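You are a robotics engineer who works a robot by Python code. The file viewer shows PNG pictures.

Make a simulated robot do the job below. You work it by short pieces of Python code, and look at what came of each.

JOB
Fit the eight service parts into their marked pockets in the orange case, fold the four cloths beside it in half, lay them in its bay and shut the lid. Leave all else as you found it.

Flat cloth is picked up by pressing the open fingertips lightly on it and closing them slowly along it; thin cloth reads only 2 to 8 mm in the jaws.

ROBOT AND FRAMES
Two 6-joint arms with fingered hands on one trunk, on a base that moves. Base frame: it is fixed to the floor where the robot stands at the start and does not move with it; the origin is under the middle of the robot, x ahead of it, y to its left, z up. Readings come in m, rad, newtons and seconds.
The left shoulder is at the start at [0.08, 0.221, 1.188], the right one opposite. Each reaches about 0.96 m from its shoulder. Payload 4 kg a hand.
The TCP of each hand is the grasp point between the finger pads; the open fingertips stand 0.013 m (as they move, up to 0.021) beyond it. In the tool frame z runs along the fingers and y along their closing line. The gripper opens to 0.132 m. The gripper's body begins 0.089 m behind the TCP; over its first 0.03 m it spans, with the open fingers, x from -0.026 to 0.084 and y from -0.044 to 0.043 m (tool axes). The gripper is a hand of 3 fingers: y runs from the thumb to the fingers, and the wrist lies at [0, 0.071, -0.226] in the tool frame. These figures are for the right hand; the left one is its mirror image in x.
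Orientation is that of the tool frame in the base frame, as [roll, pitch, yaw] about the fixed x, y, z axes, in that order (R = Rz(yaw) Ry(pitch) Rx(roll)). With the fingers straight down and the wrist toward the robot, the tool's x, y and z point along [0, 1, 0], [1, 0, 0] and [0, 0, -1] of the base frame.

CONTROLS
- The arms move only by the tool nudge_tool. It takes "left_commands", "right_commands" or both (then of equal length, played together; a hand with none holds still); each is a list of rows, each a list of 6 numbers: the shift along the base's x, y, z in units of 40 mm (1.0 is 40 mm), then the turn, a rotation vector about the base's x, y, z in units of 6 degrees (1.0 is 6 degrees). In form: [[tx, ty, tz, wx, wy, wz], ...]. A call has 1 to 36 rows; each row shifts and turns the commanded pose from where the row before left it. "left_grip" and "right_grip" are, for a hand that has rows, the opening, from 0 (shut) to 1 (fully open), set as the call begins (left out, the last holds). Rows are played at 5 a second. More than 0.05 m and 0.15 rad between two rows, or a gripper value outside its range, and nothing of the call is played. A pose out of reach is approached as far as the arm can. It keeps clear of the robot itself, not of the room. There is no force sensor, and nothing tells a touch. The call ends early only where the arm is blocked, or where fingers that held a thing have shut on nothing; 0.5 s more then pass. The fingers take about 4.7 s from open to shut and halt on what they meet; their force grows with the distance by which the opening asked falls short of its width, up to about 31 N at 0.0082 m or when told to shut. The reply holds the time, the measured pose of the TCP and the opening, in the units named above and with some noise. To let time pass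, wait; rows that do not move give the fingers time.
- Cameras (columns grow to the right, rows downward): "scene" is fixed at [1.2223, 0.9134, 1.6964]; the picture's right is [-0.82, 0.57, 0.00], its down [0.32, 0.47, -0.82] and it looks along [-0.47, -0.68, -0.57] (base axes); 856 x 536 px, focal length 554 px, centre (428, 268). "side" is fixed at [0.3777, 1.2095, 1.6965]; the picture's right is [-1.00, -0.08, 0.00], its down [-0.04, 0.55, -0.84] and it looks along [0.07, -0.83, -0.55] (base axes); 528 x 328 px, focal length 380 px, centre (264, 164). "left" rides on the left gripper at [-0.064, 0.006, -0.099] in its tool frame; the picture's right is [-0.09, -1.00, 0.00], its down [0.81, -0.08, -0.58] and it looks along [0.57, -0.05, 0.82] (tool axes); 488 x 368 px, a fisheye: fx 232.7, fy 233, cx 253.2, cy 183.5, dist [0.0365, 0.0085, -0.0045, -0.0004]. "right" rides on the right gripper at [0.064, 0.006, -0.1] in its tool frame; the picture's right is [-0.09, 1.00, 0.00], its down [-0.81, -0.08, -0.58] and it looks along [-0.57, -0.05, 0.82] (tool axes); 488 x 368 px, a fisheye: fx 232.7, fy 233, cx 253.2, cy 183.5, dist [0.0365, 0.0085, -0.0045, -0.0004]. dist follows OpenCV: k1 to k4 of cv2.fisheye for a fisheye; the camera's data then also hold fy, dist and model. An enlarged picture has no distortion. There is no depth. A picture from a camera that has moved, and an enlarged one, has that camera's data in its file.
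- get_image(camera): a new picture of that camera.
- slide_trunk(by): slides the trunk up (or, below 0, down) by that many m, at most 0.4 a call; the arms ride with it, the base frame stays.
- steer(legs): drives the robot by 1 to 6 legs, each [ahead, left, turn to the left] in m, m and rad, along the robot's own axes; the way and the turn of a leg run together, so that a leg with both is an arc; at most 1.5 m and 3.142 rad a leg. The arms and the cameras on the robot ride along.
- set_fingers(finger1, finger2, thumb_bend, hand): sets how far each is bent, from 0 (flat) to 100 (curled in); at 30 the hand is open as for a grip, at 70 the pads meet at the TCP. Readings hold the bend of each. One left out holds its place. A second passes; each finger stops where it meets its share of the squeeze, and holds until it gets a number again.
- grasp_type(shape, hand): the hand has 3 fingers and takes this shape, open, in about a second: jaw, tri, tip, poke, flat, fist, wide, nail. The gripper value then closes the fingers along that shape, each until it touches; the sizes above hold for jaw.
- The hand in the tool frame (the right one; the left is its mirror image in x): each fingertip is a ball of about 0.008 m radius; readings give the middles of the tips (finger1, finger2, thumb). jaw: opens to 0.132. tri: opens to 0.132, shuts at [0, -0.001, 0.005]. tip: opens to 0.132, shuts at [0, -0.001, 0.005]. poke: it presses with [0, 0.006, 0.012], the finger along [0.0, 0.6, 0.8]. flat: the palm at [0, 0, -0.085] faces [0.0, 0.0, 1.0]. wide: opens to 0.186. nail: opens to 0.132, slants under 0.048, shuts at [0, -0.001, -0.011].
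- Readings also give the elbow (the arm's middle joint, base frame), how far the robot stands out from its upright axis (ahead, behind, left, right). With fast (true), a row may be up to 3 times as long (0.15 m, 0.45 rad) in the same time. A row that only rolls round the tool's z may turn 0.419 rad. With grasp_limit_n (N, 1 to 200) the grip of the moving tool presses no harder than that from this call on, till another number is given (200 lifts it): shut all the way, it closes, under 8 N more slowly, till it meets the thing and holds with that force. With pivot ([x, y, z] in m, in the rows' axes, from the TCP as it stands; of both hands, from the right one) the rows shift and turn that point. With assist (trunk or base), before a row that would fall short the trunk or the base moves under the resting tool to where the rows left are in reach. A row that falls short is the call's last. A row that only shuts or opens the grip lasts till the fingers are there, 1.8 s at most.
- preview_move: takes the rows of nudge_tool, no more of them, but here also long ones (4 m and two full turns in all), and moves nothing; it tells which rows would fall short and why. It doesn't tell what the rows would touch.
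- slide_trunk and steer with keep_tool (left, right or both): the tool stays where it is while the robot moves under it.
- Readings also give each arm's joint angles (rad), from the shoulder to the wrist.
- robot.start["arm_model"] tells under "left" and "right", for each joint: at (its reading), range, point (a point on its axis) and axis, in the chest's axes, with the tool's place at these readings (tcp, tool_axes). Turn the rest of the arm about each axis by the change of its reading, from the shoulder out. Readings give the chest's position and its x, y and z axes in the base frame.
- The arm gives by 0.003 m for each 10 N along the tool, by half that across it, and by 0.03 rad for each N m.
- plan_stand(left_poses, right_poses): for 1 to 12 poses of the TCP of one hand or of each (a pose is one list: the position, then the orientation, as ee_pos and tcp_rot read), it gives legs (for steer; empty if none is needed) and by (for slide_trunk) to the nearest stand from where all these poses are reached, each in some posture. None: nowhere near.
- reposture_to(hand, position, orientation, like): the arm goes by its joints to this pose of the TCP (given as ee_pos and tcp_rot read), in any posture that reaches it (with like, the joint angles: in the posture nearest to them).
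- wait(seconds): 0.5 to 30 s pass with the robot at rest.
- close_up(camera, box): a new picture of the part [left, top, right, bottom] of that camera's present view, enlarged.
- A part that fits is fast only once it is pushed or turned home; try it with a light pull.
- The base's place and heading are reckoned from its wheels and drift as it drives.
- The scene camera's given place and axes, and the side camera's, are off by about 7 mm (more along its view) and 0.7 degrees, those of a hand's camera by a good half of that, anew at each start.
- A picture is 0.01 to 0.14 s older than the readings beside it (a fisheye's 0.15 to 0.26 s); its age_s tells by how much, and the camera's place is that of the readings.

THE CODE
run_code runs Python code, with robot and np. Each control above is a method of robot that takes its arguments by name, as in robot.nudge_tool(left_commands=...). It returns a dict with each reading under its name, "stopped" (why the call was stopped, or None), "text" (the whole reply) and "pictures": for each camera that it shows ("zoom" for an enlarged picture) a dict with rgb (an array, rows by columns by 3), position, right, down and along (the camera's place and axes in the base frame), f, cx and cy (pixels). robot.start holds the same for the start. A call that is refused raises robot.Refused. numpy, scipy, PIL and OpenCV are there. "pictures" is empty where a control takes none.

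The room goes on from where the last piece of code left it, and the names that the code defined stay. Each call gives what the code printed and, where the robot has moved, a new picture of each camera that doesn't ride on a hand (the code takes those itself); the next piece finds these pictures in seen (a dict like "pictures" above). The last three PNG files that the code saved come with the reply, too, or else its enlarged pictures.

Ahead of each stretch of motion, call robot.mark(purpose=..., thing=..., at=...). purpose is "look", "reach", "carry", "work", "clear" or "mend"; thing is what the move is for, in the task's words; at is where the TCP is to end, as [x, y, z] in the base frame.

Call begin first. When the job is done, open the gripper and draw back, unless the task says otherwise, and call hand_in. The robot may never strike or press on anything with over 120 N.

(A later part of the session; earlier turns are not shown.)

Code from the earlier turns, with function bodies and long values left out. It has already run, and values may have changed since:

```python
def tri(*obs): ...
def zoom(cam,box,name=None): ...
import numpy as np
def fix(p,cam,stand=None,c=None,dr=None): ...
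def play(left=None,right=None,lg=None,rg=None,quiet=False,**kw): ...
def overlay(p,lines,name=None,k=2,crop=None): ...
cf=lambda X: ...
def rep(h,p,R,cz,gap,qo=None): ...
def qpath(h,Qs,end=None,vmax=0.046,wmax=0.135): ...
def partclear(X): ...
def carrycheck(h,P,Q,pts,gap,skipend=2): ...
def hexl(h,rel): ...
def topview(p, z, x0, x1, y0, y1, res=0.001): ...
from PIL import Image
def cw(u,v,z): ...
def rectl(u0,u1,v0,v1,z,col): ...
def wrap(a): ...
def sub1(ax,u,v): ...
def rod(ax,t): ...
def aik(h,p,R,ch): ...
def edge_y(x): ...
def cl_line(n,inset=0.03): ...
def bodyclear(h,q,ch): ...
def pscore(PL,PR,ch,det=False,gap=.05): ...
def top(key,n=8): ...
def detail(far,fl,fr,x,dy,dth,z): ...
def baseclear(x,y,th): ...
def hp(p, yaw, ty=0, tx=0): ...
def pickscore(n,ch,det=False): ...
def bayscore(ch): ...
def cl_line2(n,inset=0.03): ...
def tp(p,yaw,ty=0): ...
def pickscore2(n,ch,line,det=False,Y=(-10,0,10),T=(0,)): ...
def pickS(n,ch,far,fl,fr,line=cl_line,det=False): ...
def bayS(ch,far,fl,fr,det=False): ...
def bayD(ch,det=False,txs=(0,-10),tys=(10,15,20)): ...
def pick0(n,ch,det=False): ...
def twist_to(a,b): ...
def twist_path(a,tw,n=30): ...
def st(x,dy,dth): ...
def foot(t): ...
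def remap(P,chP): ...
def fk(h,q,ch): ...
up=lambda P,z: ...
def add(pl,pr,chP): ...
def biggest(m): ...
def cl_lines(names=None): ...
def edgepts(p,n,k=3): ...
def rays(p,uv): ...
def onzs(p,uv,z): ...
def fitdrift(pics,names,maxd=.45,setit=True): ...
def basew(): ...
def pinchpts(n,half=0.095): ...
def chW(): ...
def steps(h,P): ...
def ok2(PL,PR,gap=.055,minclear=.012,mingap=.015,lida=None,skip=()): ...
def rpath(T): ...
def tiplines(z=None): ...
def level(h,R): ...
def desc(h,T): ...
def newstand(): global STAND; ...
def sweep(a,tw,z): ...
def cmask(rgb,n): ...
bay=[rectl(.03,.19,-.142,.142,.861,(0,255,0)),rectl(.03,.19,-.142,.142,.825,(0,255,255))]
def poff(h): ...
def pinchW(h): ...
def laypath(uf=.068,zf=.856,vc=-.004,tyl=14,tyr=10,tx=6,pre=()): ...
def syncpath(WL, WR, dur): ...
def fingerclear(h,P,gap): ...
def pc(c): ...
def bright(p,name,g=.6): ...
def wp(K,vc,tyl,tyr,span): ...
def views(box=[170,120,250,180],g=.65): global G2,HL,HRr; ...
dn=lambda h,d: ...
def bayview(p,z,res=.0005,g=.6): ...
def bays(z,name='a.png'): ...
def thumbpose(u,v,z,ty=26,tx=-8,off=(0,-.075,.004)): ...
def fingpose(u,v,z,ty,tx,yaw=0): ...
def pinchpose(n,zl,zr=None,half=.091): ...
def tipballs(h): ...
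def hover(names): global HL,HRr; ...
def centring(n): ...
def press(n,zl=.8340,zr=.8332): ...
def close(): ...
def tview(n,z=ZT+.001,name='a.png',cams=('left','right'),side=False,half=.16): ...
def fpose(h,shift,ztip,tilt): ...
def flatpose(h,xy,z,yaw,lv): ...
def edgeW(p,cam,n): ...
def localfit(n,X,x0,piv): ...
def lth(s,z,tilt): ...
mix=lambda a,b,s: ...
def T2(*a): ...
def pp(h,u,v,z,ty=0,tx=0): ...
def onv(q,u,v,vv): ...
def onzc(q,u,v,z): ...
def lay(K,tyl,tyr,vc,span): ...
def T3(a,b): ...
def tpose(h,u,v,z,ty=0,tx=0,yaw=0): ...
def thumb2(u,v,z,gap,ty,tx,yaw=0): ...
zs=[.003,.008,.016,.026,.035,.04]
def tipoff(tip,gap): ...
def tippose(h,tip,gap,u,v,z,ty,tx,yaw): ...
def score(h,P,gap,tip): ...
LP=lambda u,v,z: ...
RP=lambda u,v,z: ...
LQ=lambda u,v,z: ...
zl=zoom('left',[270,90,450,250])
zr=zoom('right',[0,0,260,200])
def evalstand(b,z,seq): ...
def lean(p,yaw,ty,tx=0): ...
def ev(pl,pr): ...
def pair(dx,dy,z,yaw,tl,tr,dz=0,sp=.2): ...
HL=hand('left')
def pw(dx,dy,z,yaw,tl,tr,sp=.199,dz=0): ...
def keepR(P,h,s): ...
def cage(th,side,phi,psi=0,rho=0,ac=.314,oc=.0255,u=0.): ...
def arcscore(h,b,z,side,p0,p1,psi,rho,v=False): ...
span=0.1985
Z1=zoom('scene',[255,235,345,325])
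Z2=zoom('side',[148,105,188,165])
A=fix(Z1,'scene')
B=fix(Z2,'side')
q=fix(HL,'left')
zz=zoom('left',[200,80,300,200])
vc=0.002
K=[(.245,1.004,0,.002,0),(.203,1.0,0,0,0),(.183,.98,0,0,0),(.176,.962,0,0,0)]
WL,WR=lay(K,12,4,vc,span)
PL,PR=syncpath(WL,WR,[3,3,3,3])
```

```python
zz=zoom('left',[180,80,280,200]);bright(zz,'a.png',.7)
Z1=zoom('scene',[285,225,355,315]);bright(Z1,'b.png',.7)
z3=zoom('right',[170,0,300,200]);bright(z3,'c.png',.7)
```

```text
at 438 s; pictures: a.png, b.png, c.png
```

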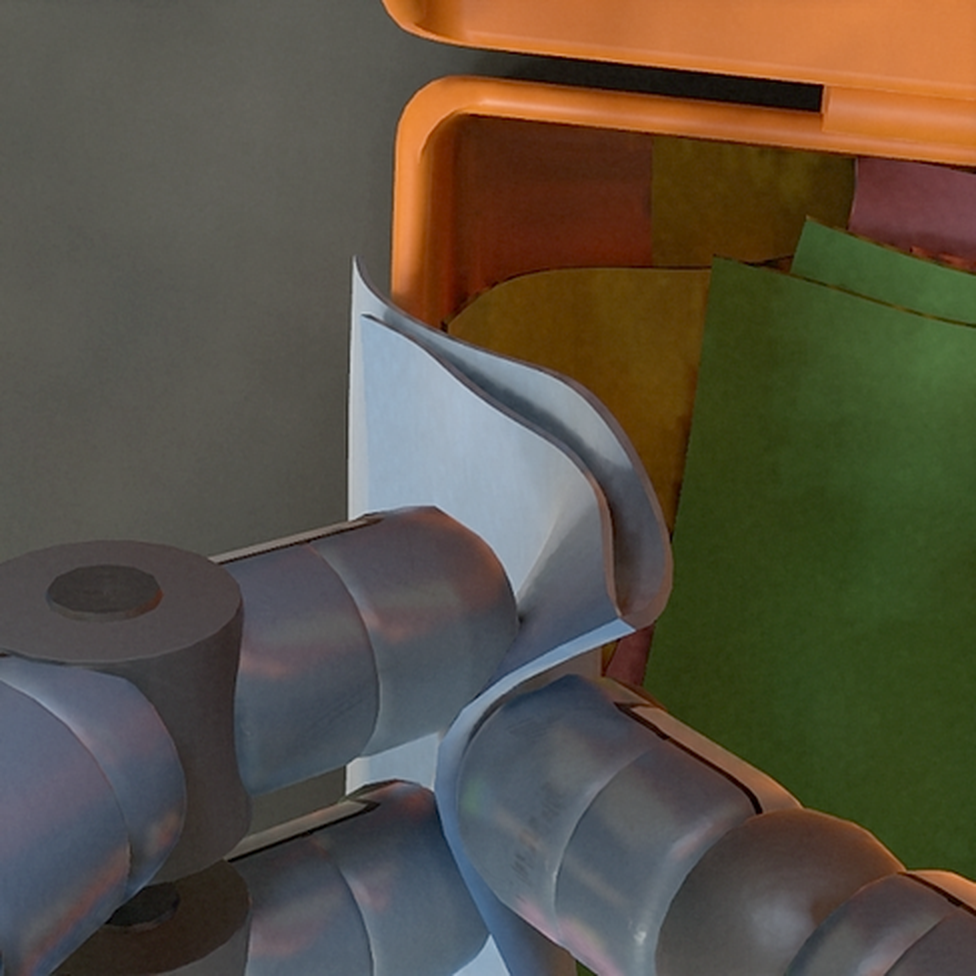

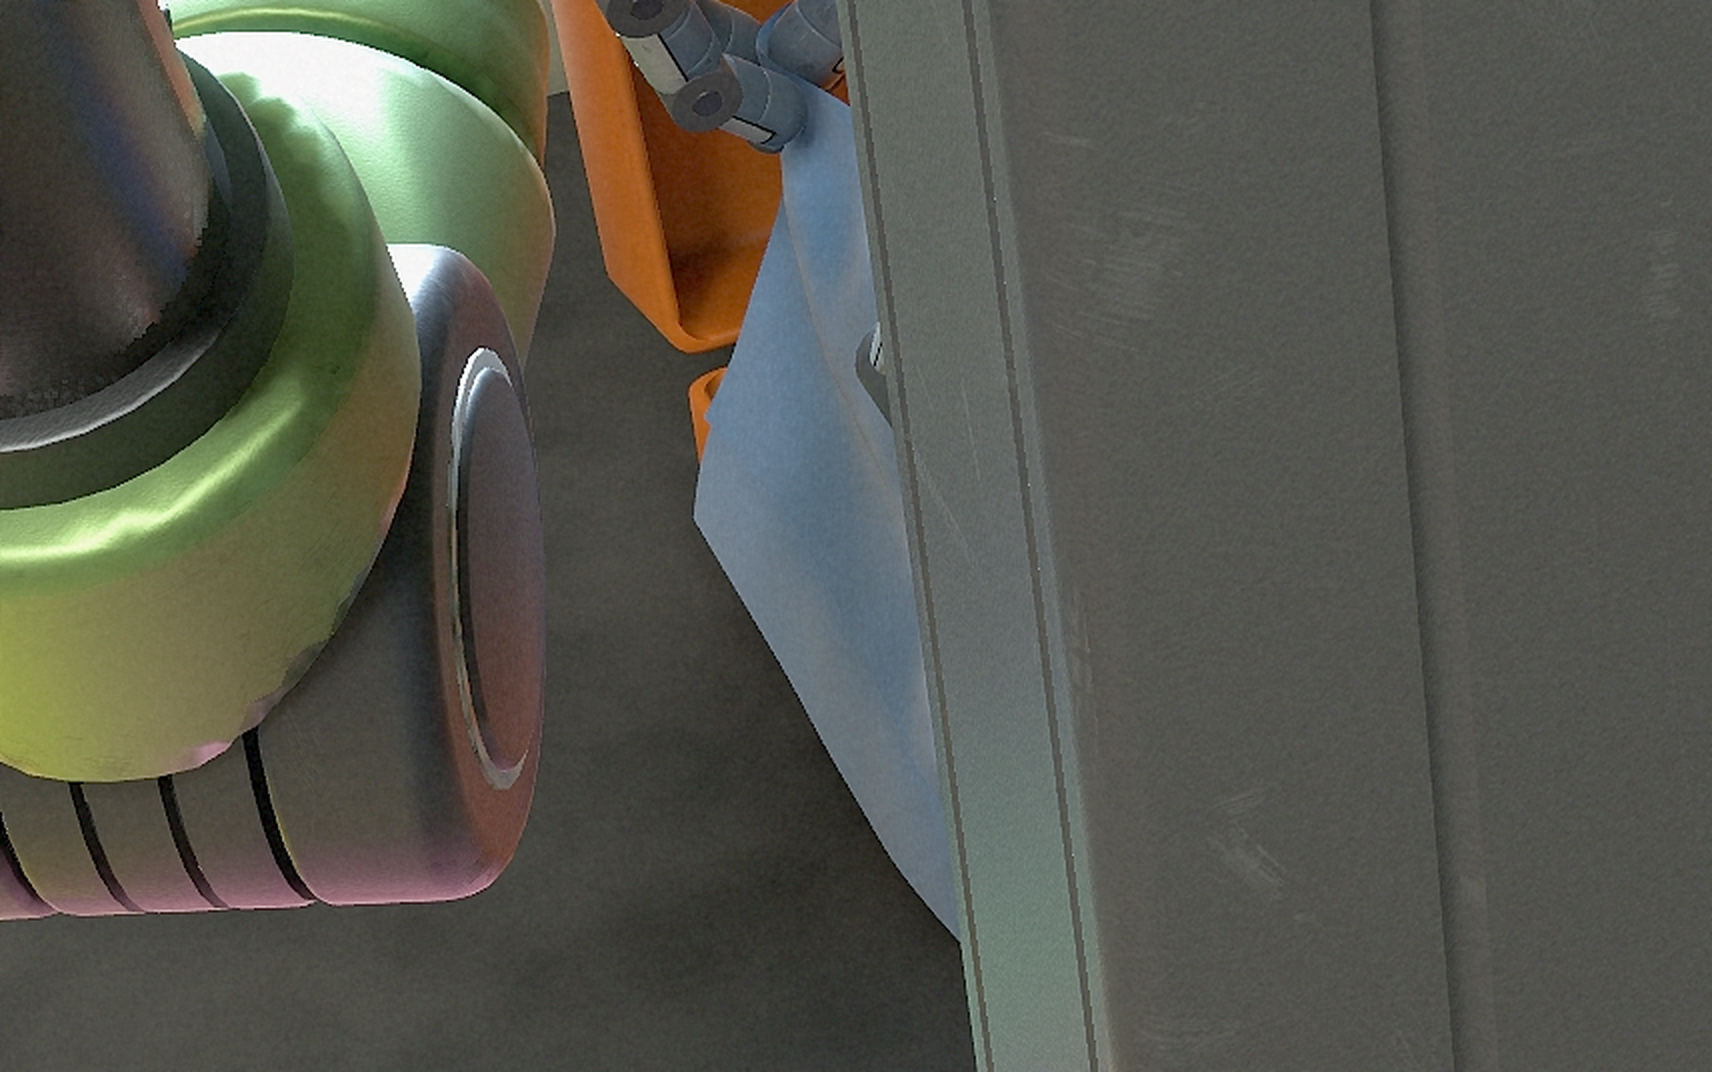

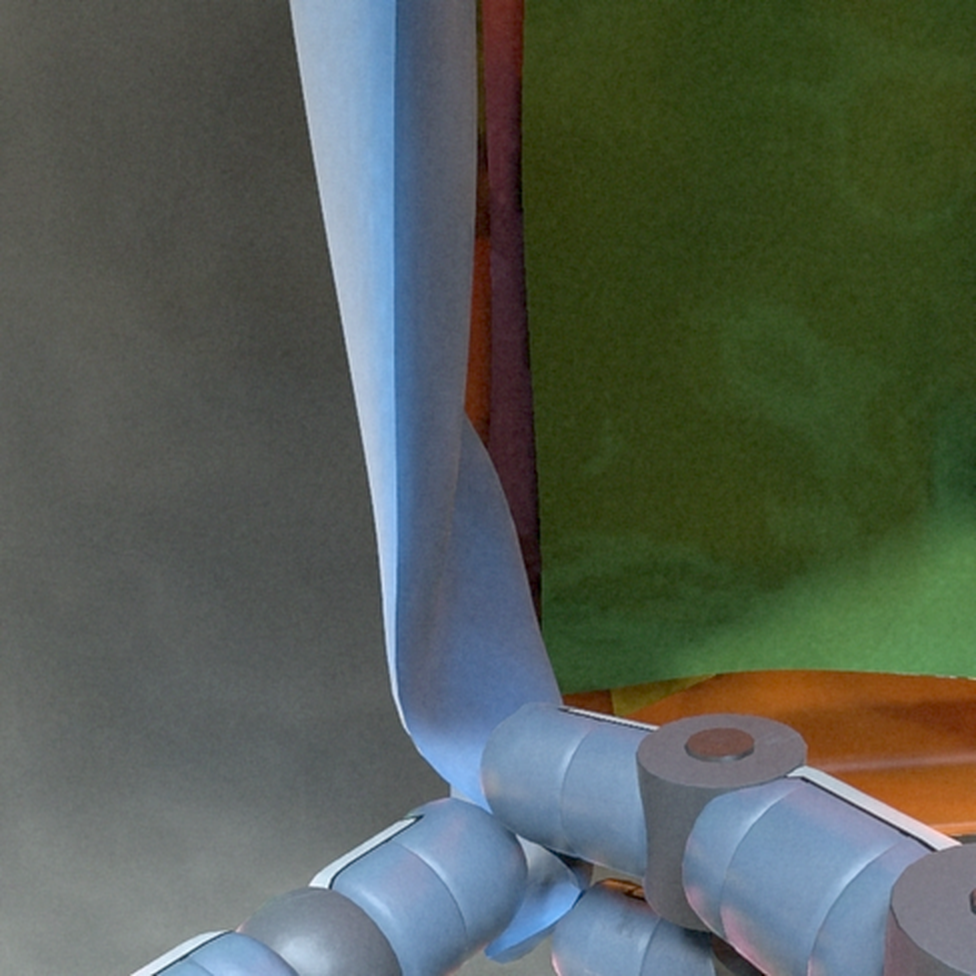

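```python
K=[(.166,.99,0,0,0),(.166,1.008,0,0,0),(.171,1.006,0,0,0),(.173,.99,0,0,0)]
WL,WR=lay(K,12,4,vc,span)
PL,PR=syncpath(WL,WR,[2,2,2,3])
ok2(PL,PR,gap=.008)
robot.mark(purpose='mend',thing='blue cloth, hem caught on the rim',at=list(map(float,cw(.173,0,.99))))
play(PL,PR)
def look3():
    global zl,zs,zr
    zl=zoom('left',[150,50,350,330]);zs=zoom('scene',[285,225,355,315]);zr=zoom('right',[140,0,340,200])
    for p,cam,n in((zl,'left','a.png'),(zr,'right','b.png')):
        q=fix(p,cam);q['rgb']=(255*(p['rgb']/255.)**.65).astype('uint8');overlay(q,bay,n)
    Image.fromarray((255*(zs['rgb']/255.)**.7).astype('uint8')).save('c.png')
look3()
```

```text
left 9 rows; ik err 0.0001; max dq 0.03; margin 0.51 j6 @5 {'lid': (0.031, 'cam', 0)} end q [-0.32  0.36  0.    1.61  0.53 -1.46  2.04]
right 9 rows; ik err 0.0001; max dq 0.05; margin 0.16 j6 @3 {} end q [-0.36 -0.01  0.    2.1   0.68 -1.79  2.02]
arm gap (0.046, 'palm', 'cam', 7) body 0.111 steps [0.017 0.   ] [0.017 0.   ]
t 440.0 left [ 0.7683 -0.2744  0.9922] err mm [ 1.5 -0.8 -0.2] deg [ 0.11  0.31 -0.04] gap 0.0051 q [-0.318  0.351  0.     1.623  0.536 -1.466  2.044] chest z 1.4536
t 440.0 right [ 0.7892 -0.0765  0.9918] err mm [ 2.  -0.1 -0.2] deg [-0.17  0.11 -0.11] gap 0.0101 q [-0.374 -0.016  0.     2.115  0.675 -1.784  2.03 ] chest z 1.4536
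at 440 s; pictures: scene, side, a.png, b.png, c.png
```

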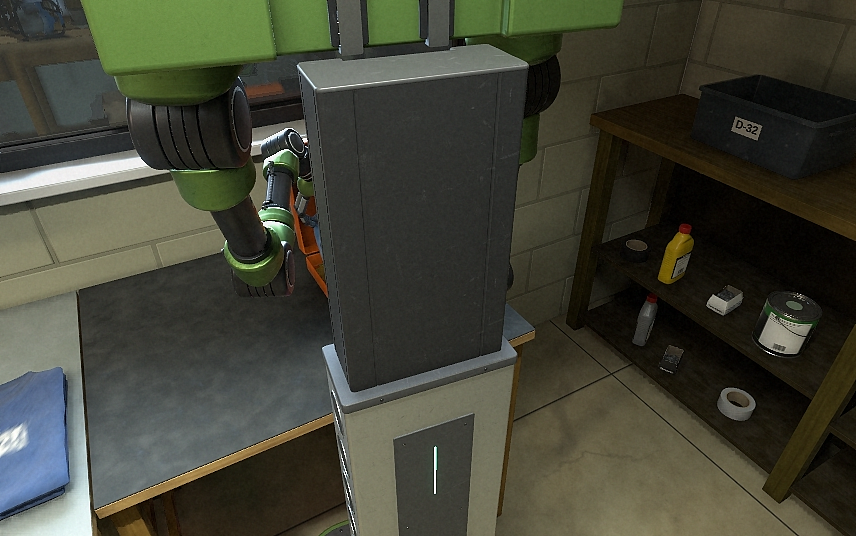

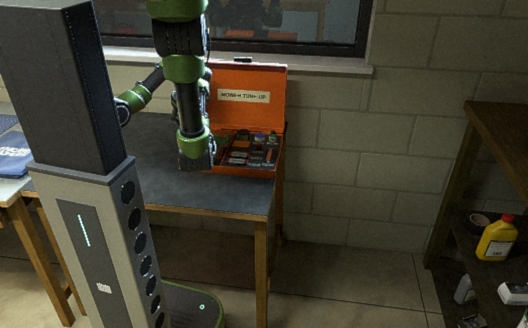

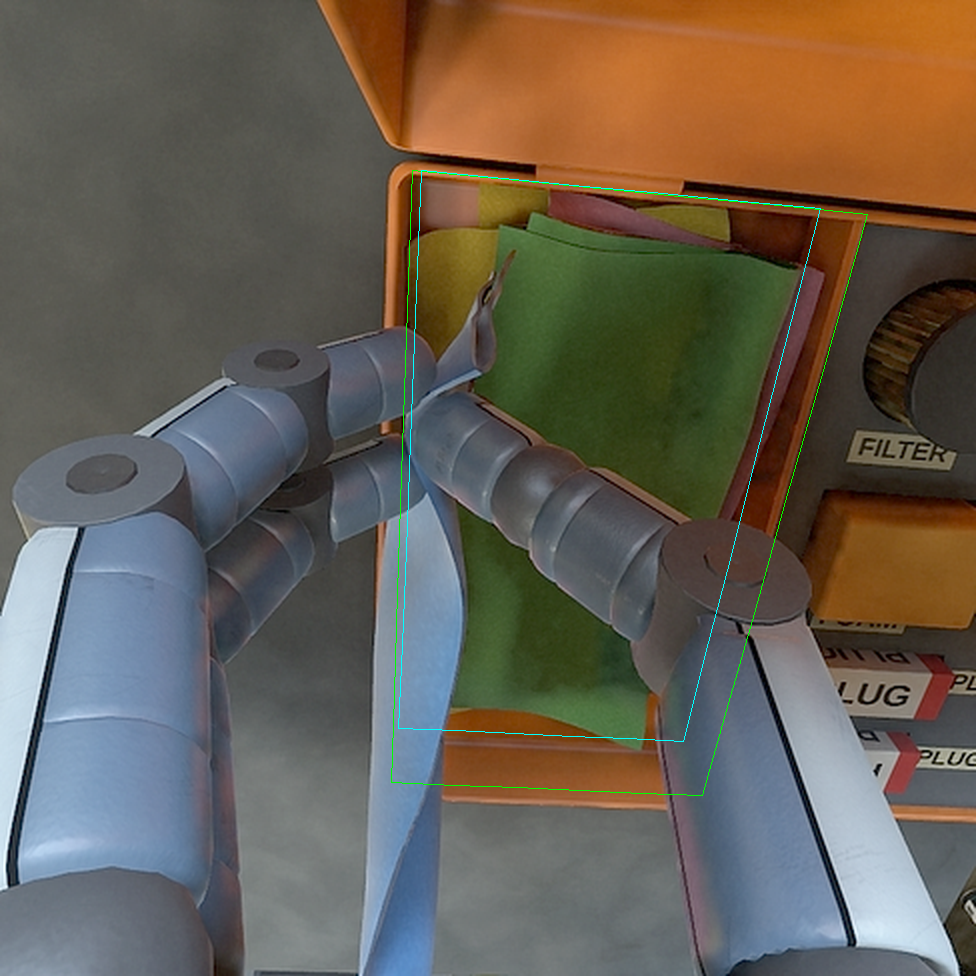

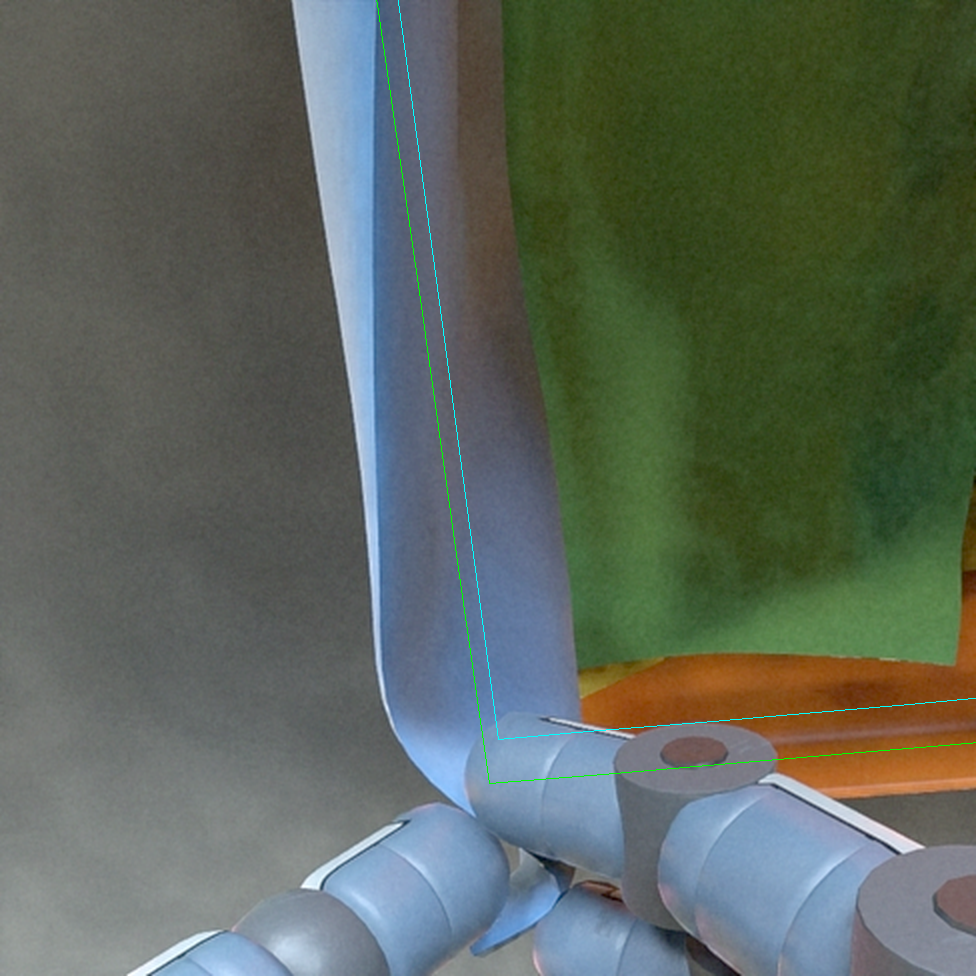

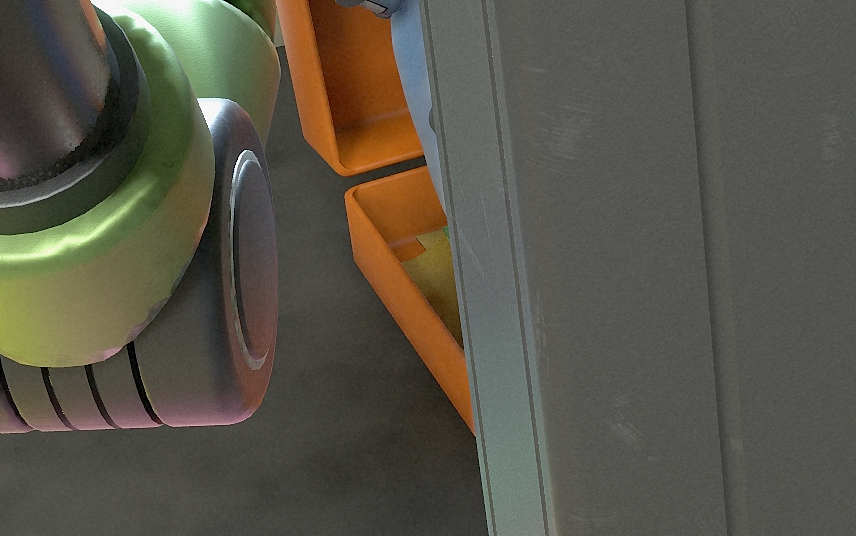

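```python
print(onzc(fix(zl,'left'),513/2,250/2,.855))
K=[(.177,.978,0,.009,0),(.172,.967,0,.009,0),(.163,.955,0,.008,0),(.172,.945,0,.008,0)]
WL,WR=lay(K,12,4,vc,span)
PL,PR=syncpath(WL,WR,[2,2,2,2])
ok2(PL,PR,gap=.008)
robot.mark(purpose='carry',thing='blue cloth',at=list(map(float,cw(.1,0,.875))))
play(PL,PR)
look3()
```

```text
[ 0.153 -0.119  0.855]
left 8 rows; ik err 0.0001; max dq 0.02; margin 0.55 j6 @0 {'lid': (0.025, 'cam', 7)} end q [-0.31  0.32  0.    1.53  0.54 -1.37  1.97]
right 8 rows; ik err 0.0001; max dq 0.02; margin 0.23 j6 @0 {} end q [-0.36 -0.05  0.    2.01  0.67 -1.69  1.93]
arm gap (0.046, 'palm', 'cam', 0) body 0.107 steps [0.01 0.  ] [0.008 0.   ]
t 442.8 left [ 0.7755 -0.2749  0.9471] err mm [ 1.8 -0.6 -0.2] deg [ 0.22  0.3  -0.04] gap 0.0051 q [-0.304  0.314  0.     1.541  0.552 -1.372  1.97 ] chest z 1.4536
t 442.8 right [ 0.7882 -0.076   0.947 ] err mm [ 2.   0.3 -0. ] deg [-0.17  0.11 -0.23] gap 0.0101 q [-0.372 -0.059  0.     2.025  0.663 -1.679  1.943] chest z 1.4536
at 443 s; pictures: scene, side, a.png, b.png, c.png
```

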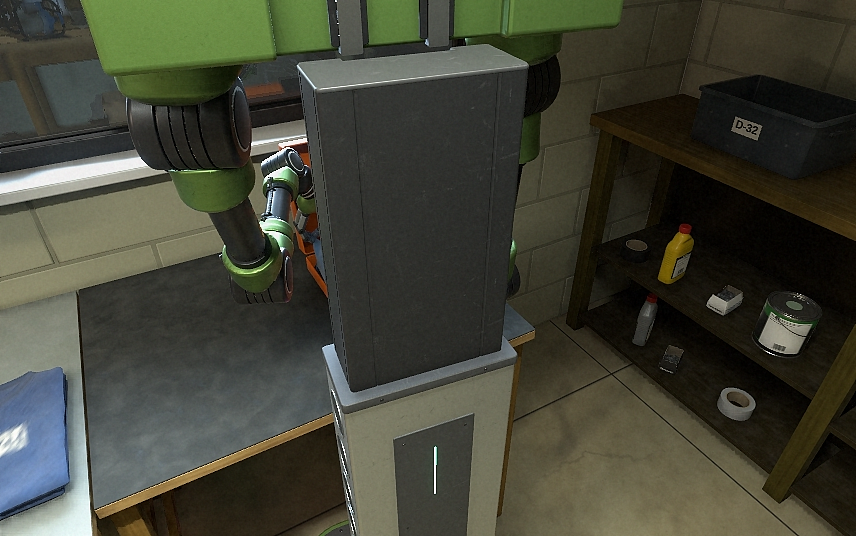

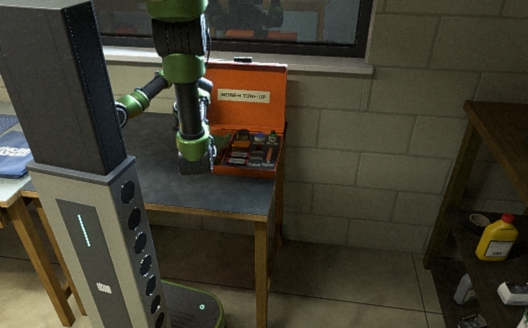

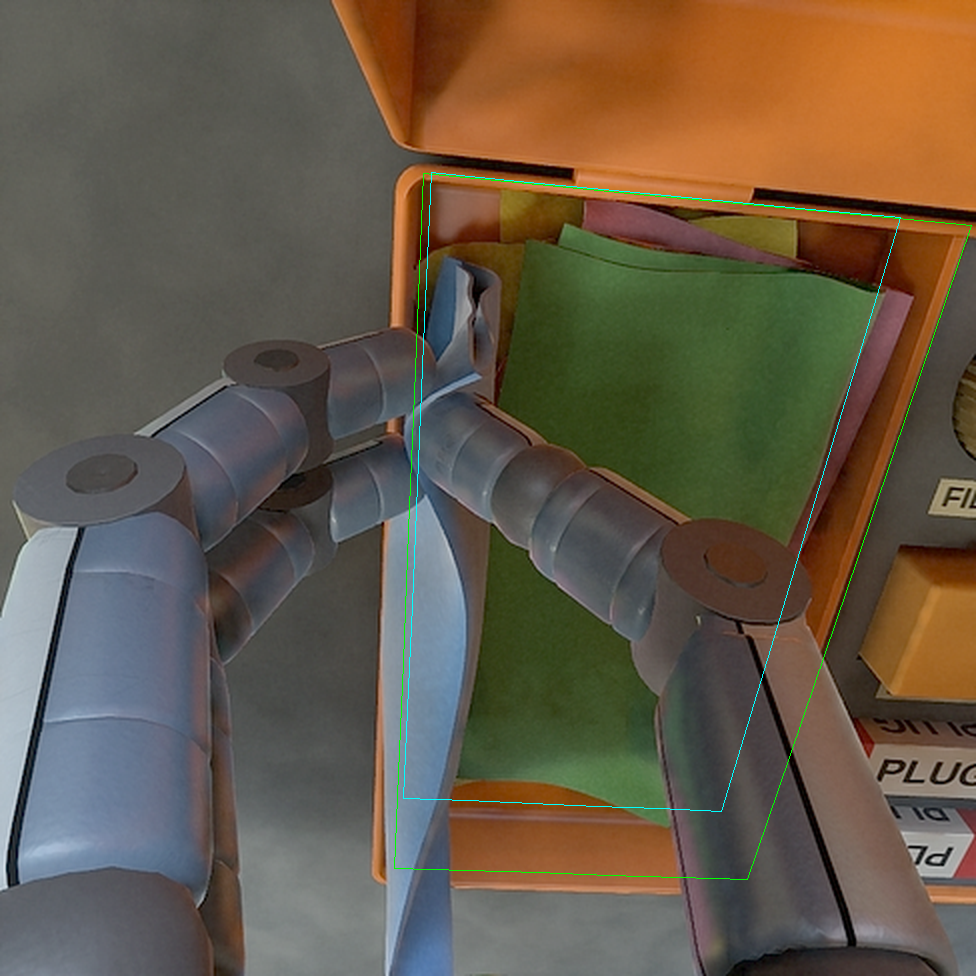

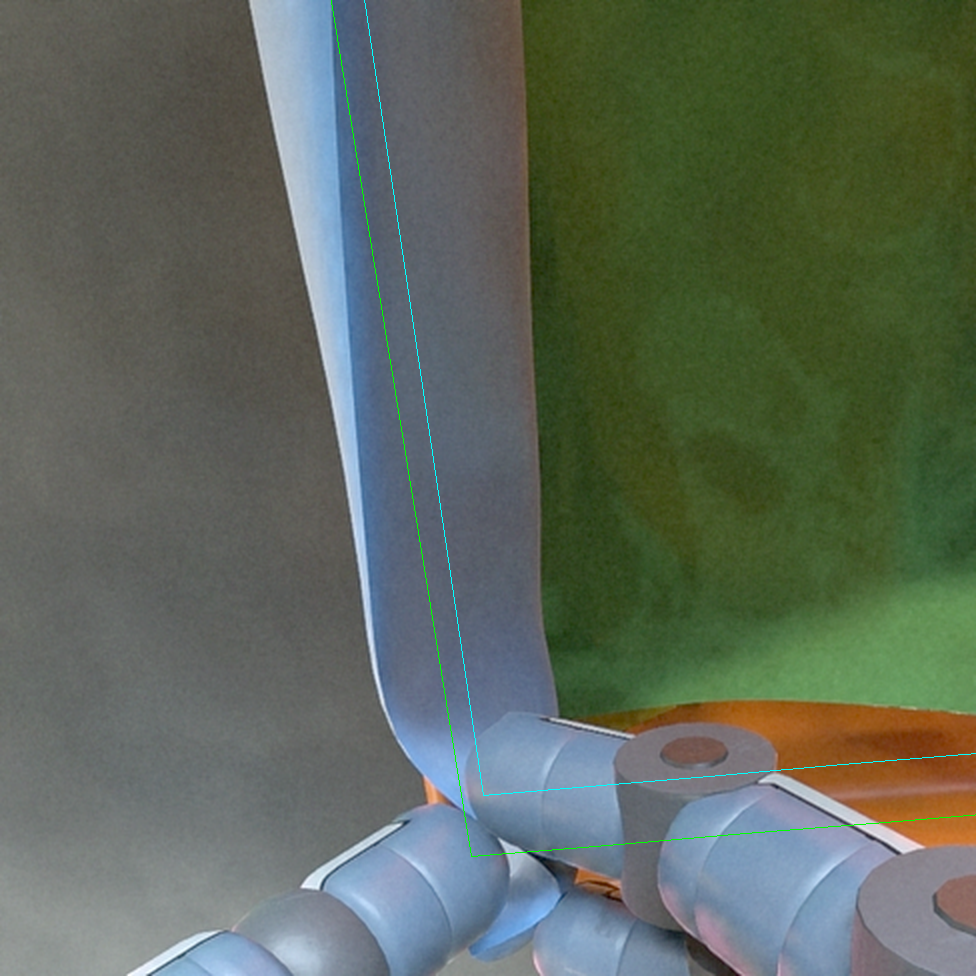

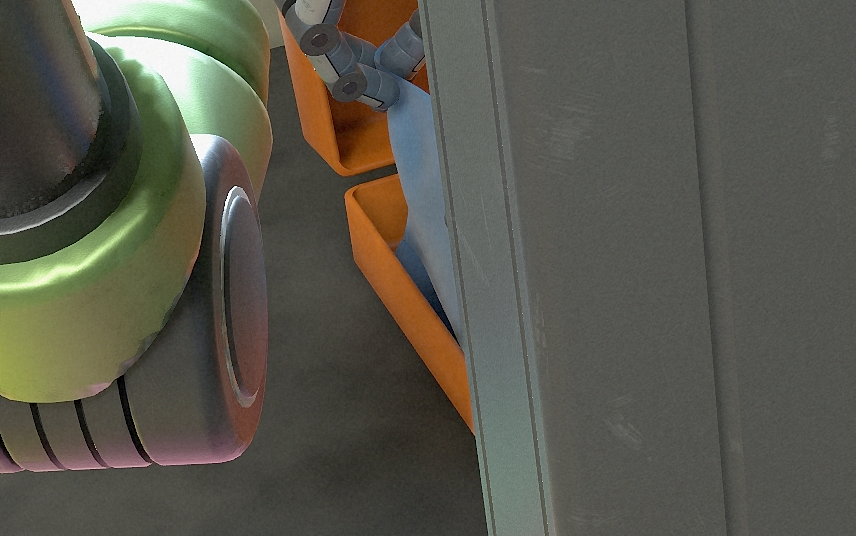

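```python
def look4():
    global zl,zs,zr
    zl=zoom('left',[215,85,285,155]);zs=zoom('scene',[300,250,345,300]);zr=zoom('right',[200,130,290,220])
    bright(zl,'a.png',.6);bright(zr,'b.png',.6);Image.fromarray((255*(zs['rgb']/255.)**.55).astype('uint8')).save('c.png')
look4()
```

```text
at 443 s; pictures: a.png, b.png, c.png
```

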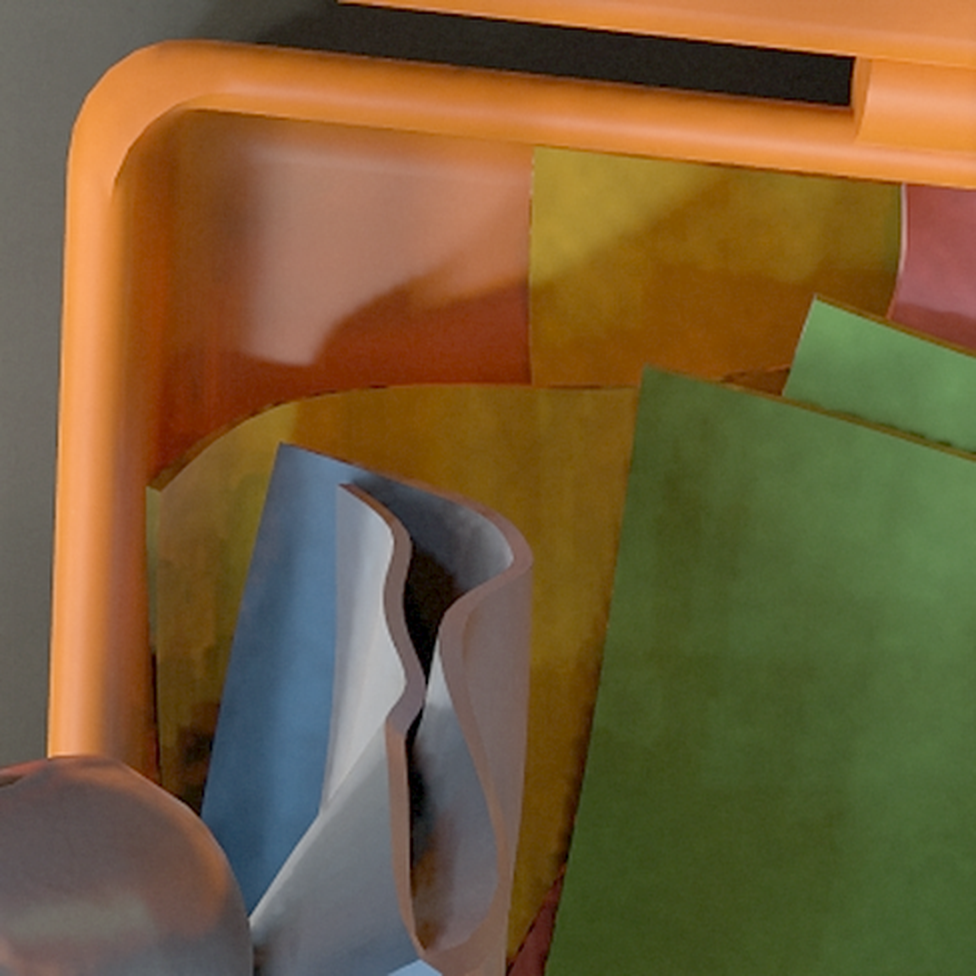

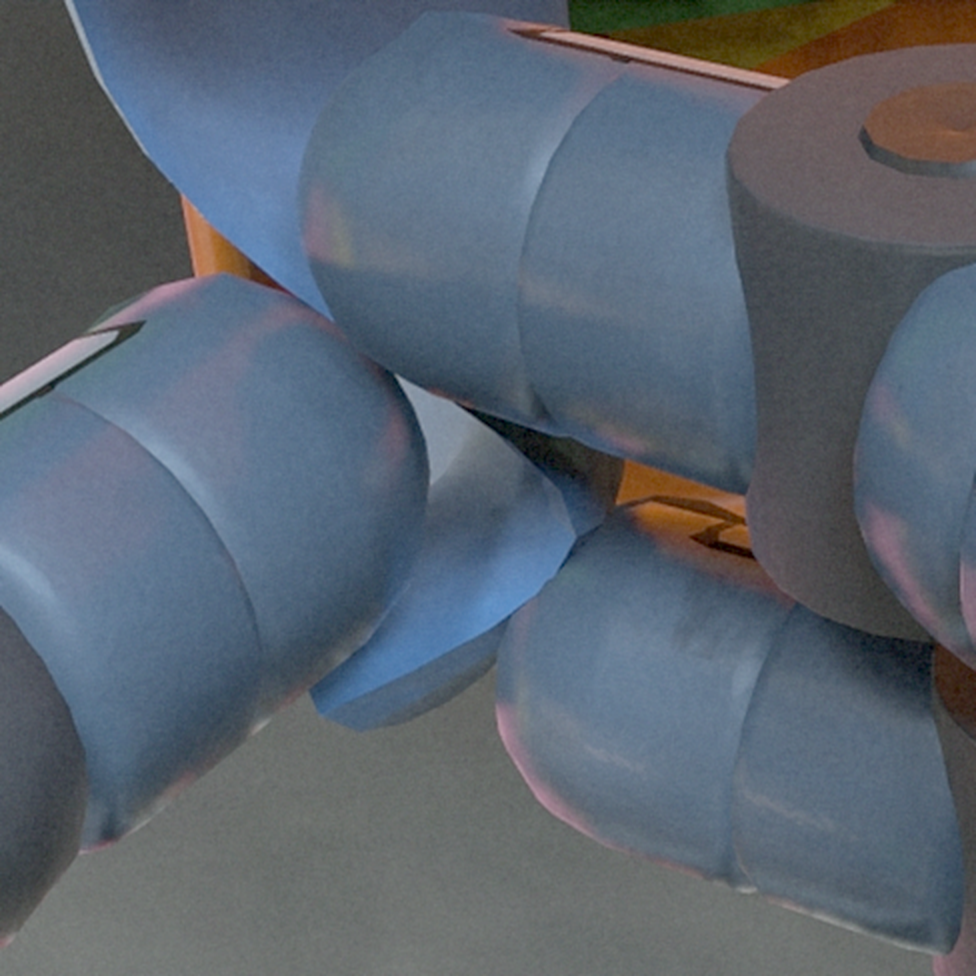

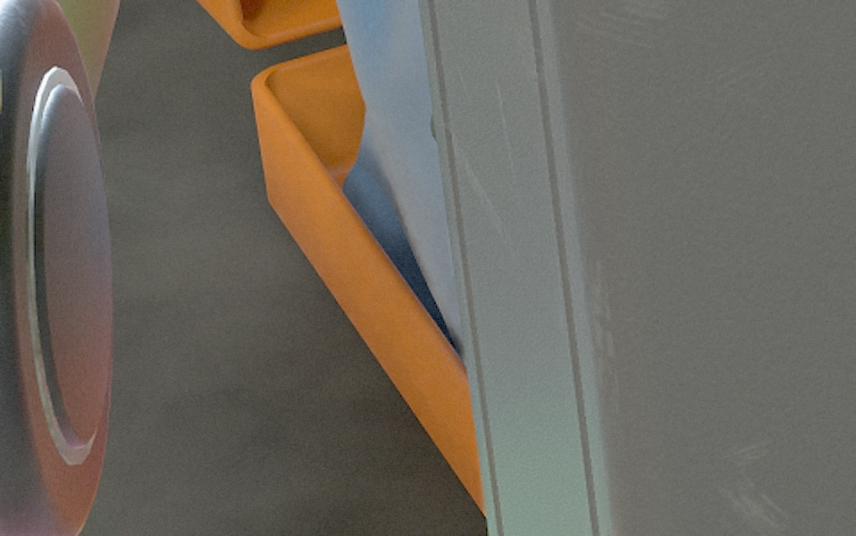

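```python
K=[(.173,.933,0,.007,0),(.162,.919,0,.005,0),(.146,.906,1,.003,0)]
WL,WR=lay(K,12,4,vc,span)
PL,PR=syncpath(WL,WR,[2,2,2])
ok2(PL,PR,gap=.008)
play(PL,PR)
views([180,120,260,180])
```

```text
left 6 rows; ik err 0.0001; max dq 0.04; margin 0.65 j6 @0 {'lid': (0.019, 'cam', 4)} end q [-0.36  0.35  0.    1.37  0.56 -1.23  1.94]
right 6 rows; ik err 0.0001; max dq 0.03; margin 0.33 j6 @0 {} end q [-0.3  -0.09  0.    1.93  0.66 -1.64  1.82]
arm gap (0.046, 'palm', 'cam', 1) body 0.101 steps [0.014 0.009] [0.013 0.009]
t 444.6 left [ 0.7448 -0.2719  0.9079] err mm [ 2.  -0.1 -0.6] deg [0.03 0.01 0.09] gap 0.0051 q [-0.354  0.337  0.     1.393  0.557 -1.23   1.943] chest z 1.4536
t 444.6 right [ 0.762  -0.0742  0.9082] err mm [ 1.7 -0.   0. ] deg [ 0.09 -0.23 -0.09] gap 0.0101 q [-0.305 -0.091  0.     1.943  0.663 -1.639  1.824] chest z 1.4536
at 445 s; pictures: scene, side, a.png, b.png, c.png
```

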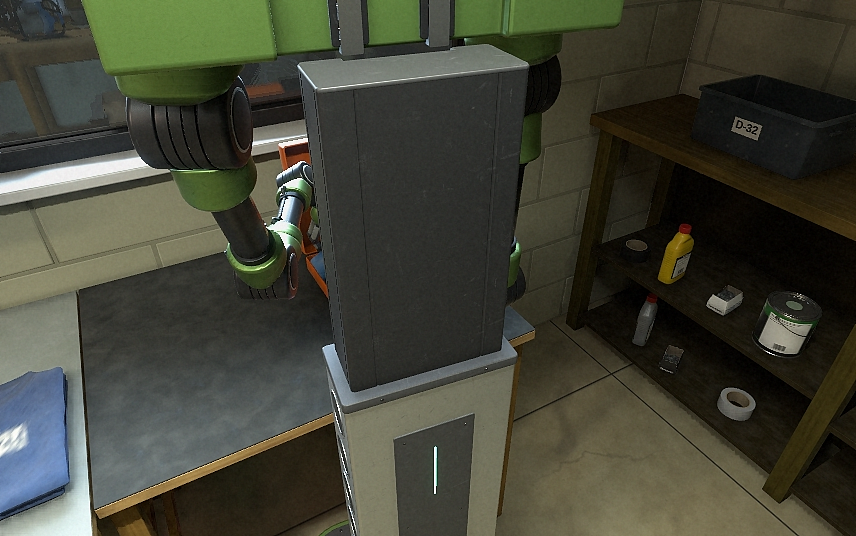

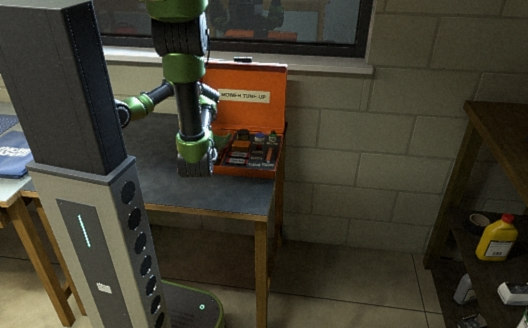

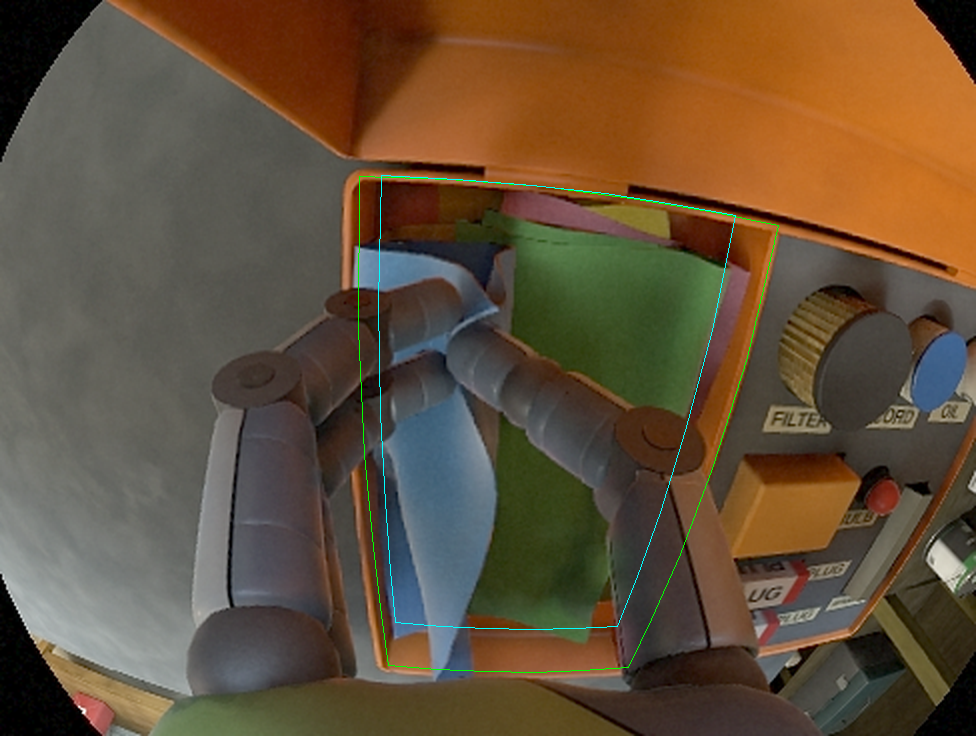

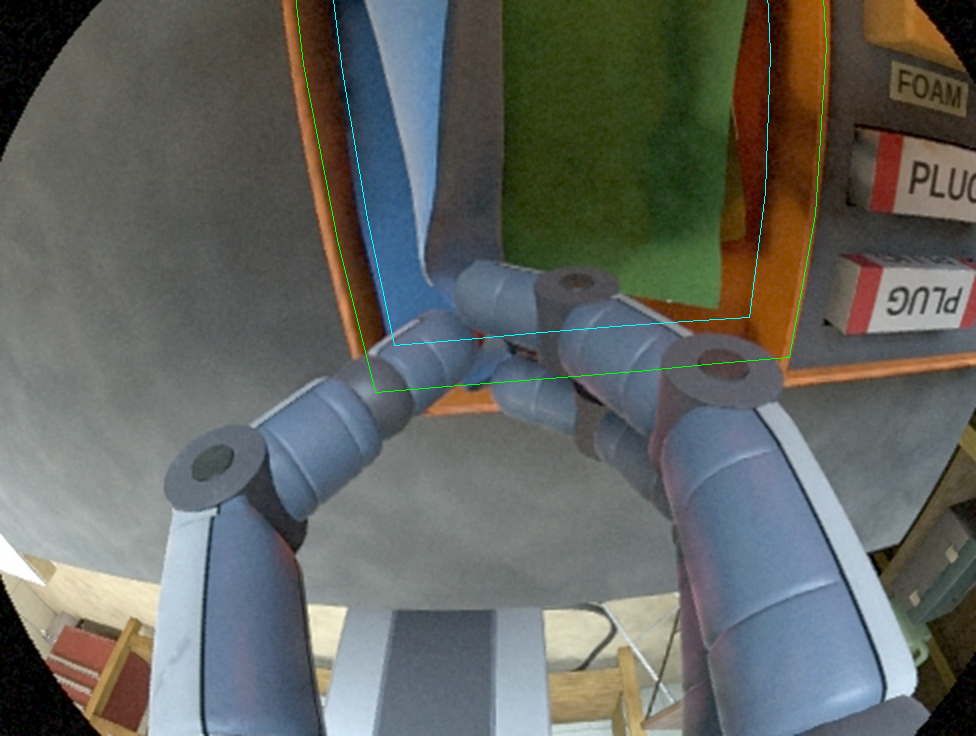

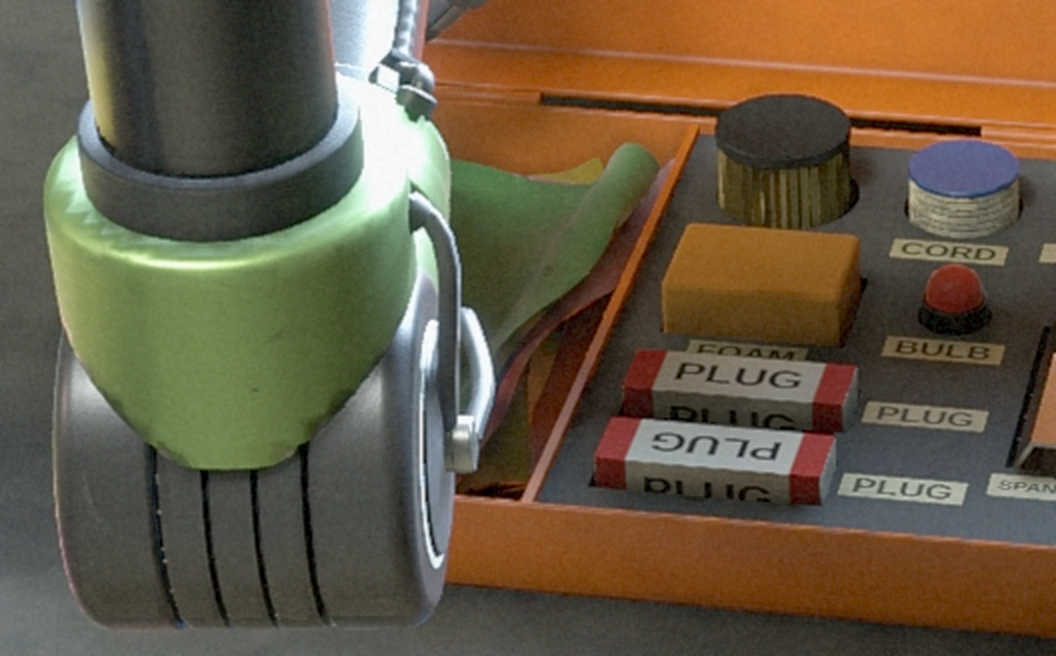

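```python
zl=zoom('left',[160,90,280,200]);zs=zoom('scene',[300,245,345,295]);zr=zoom('right',[130,0,300,220])
bright(zl,'a.png',.6);bright(zr,'b.png',.55);Image.fromarray((255*(zs['rgb']/255.)**.55).astype('uint8')).save('c.png')
```

```text
at 445 s; pictures: a.png, b.png, c.png
```

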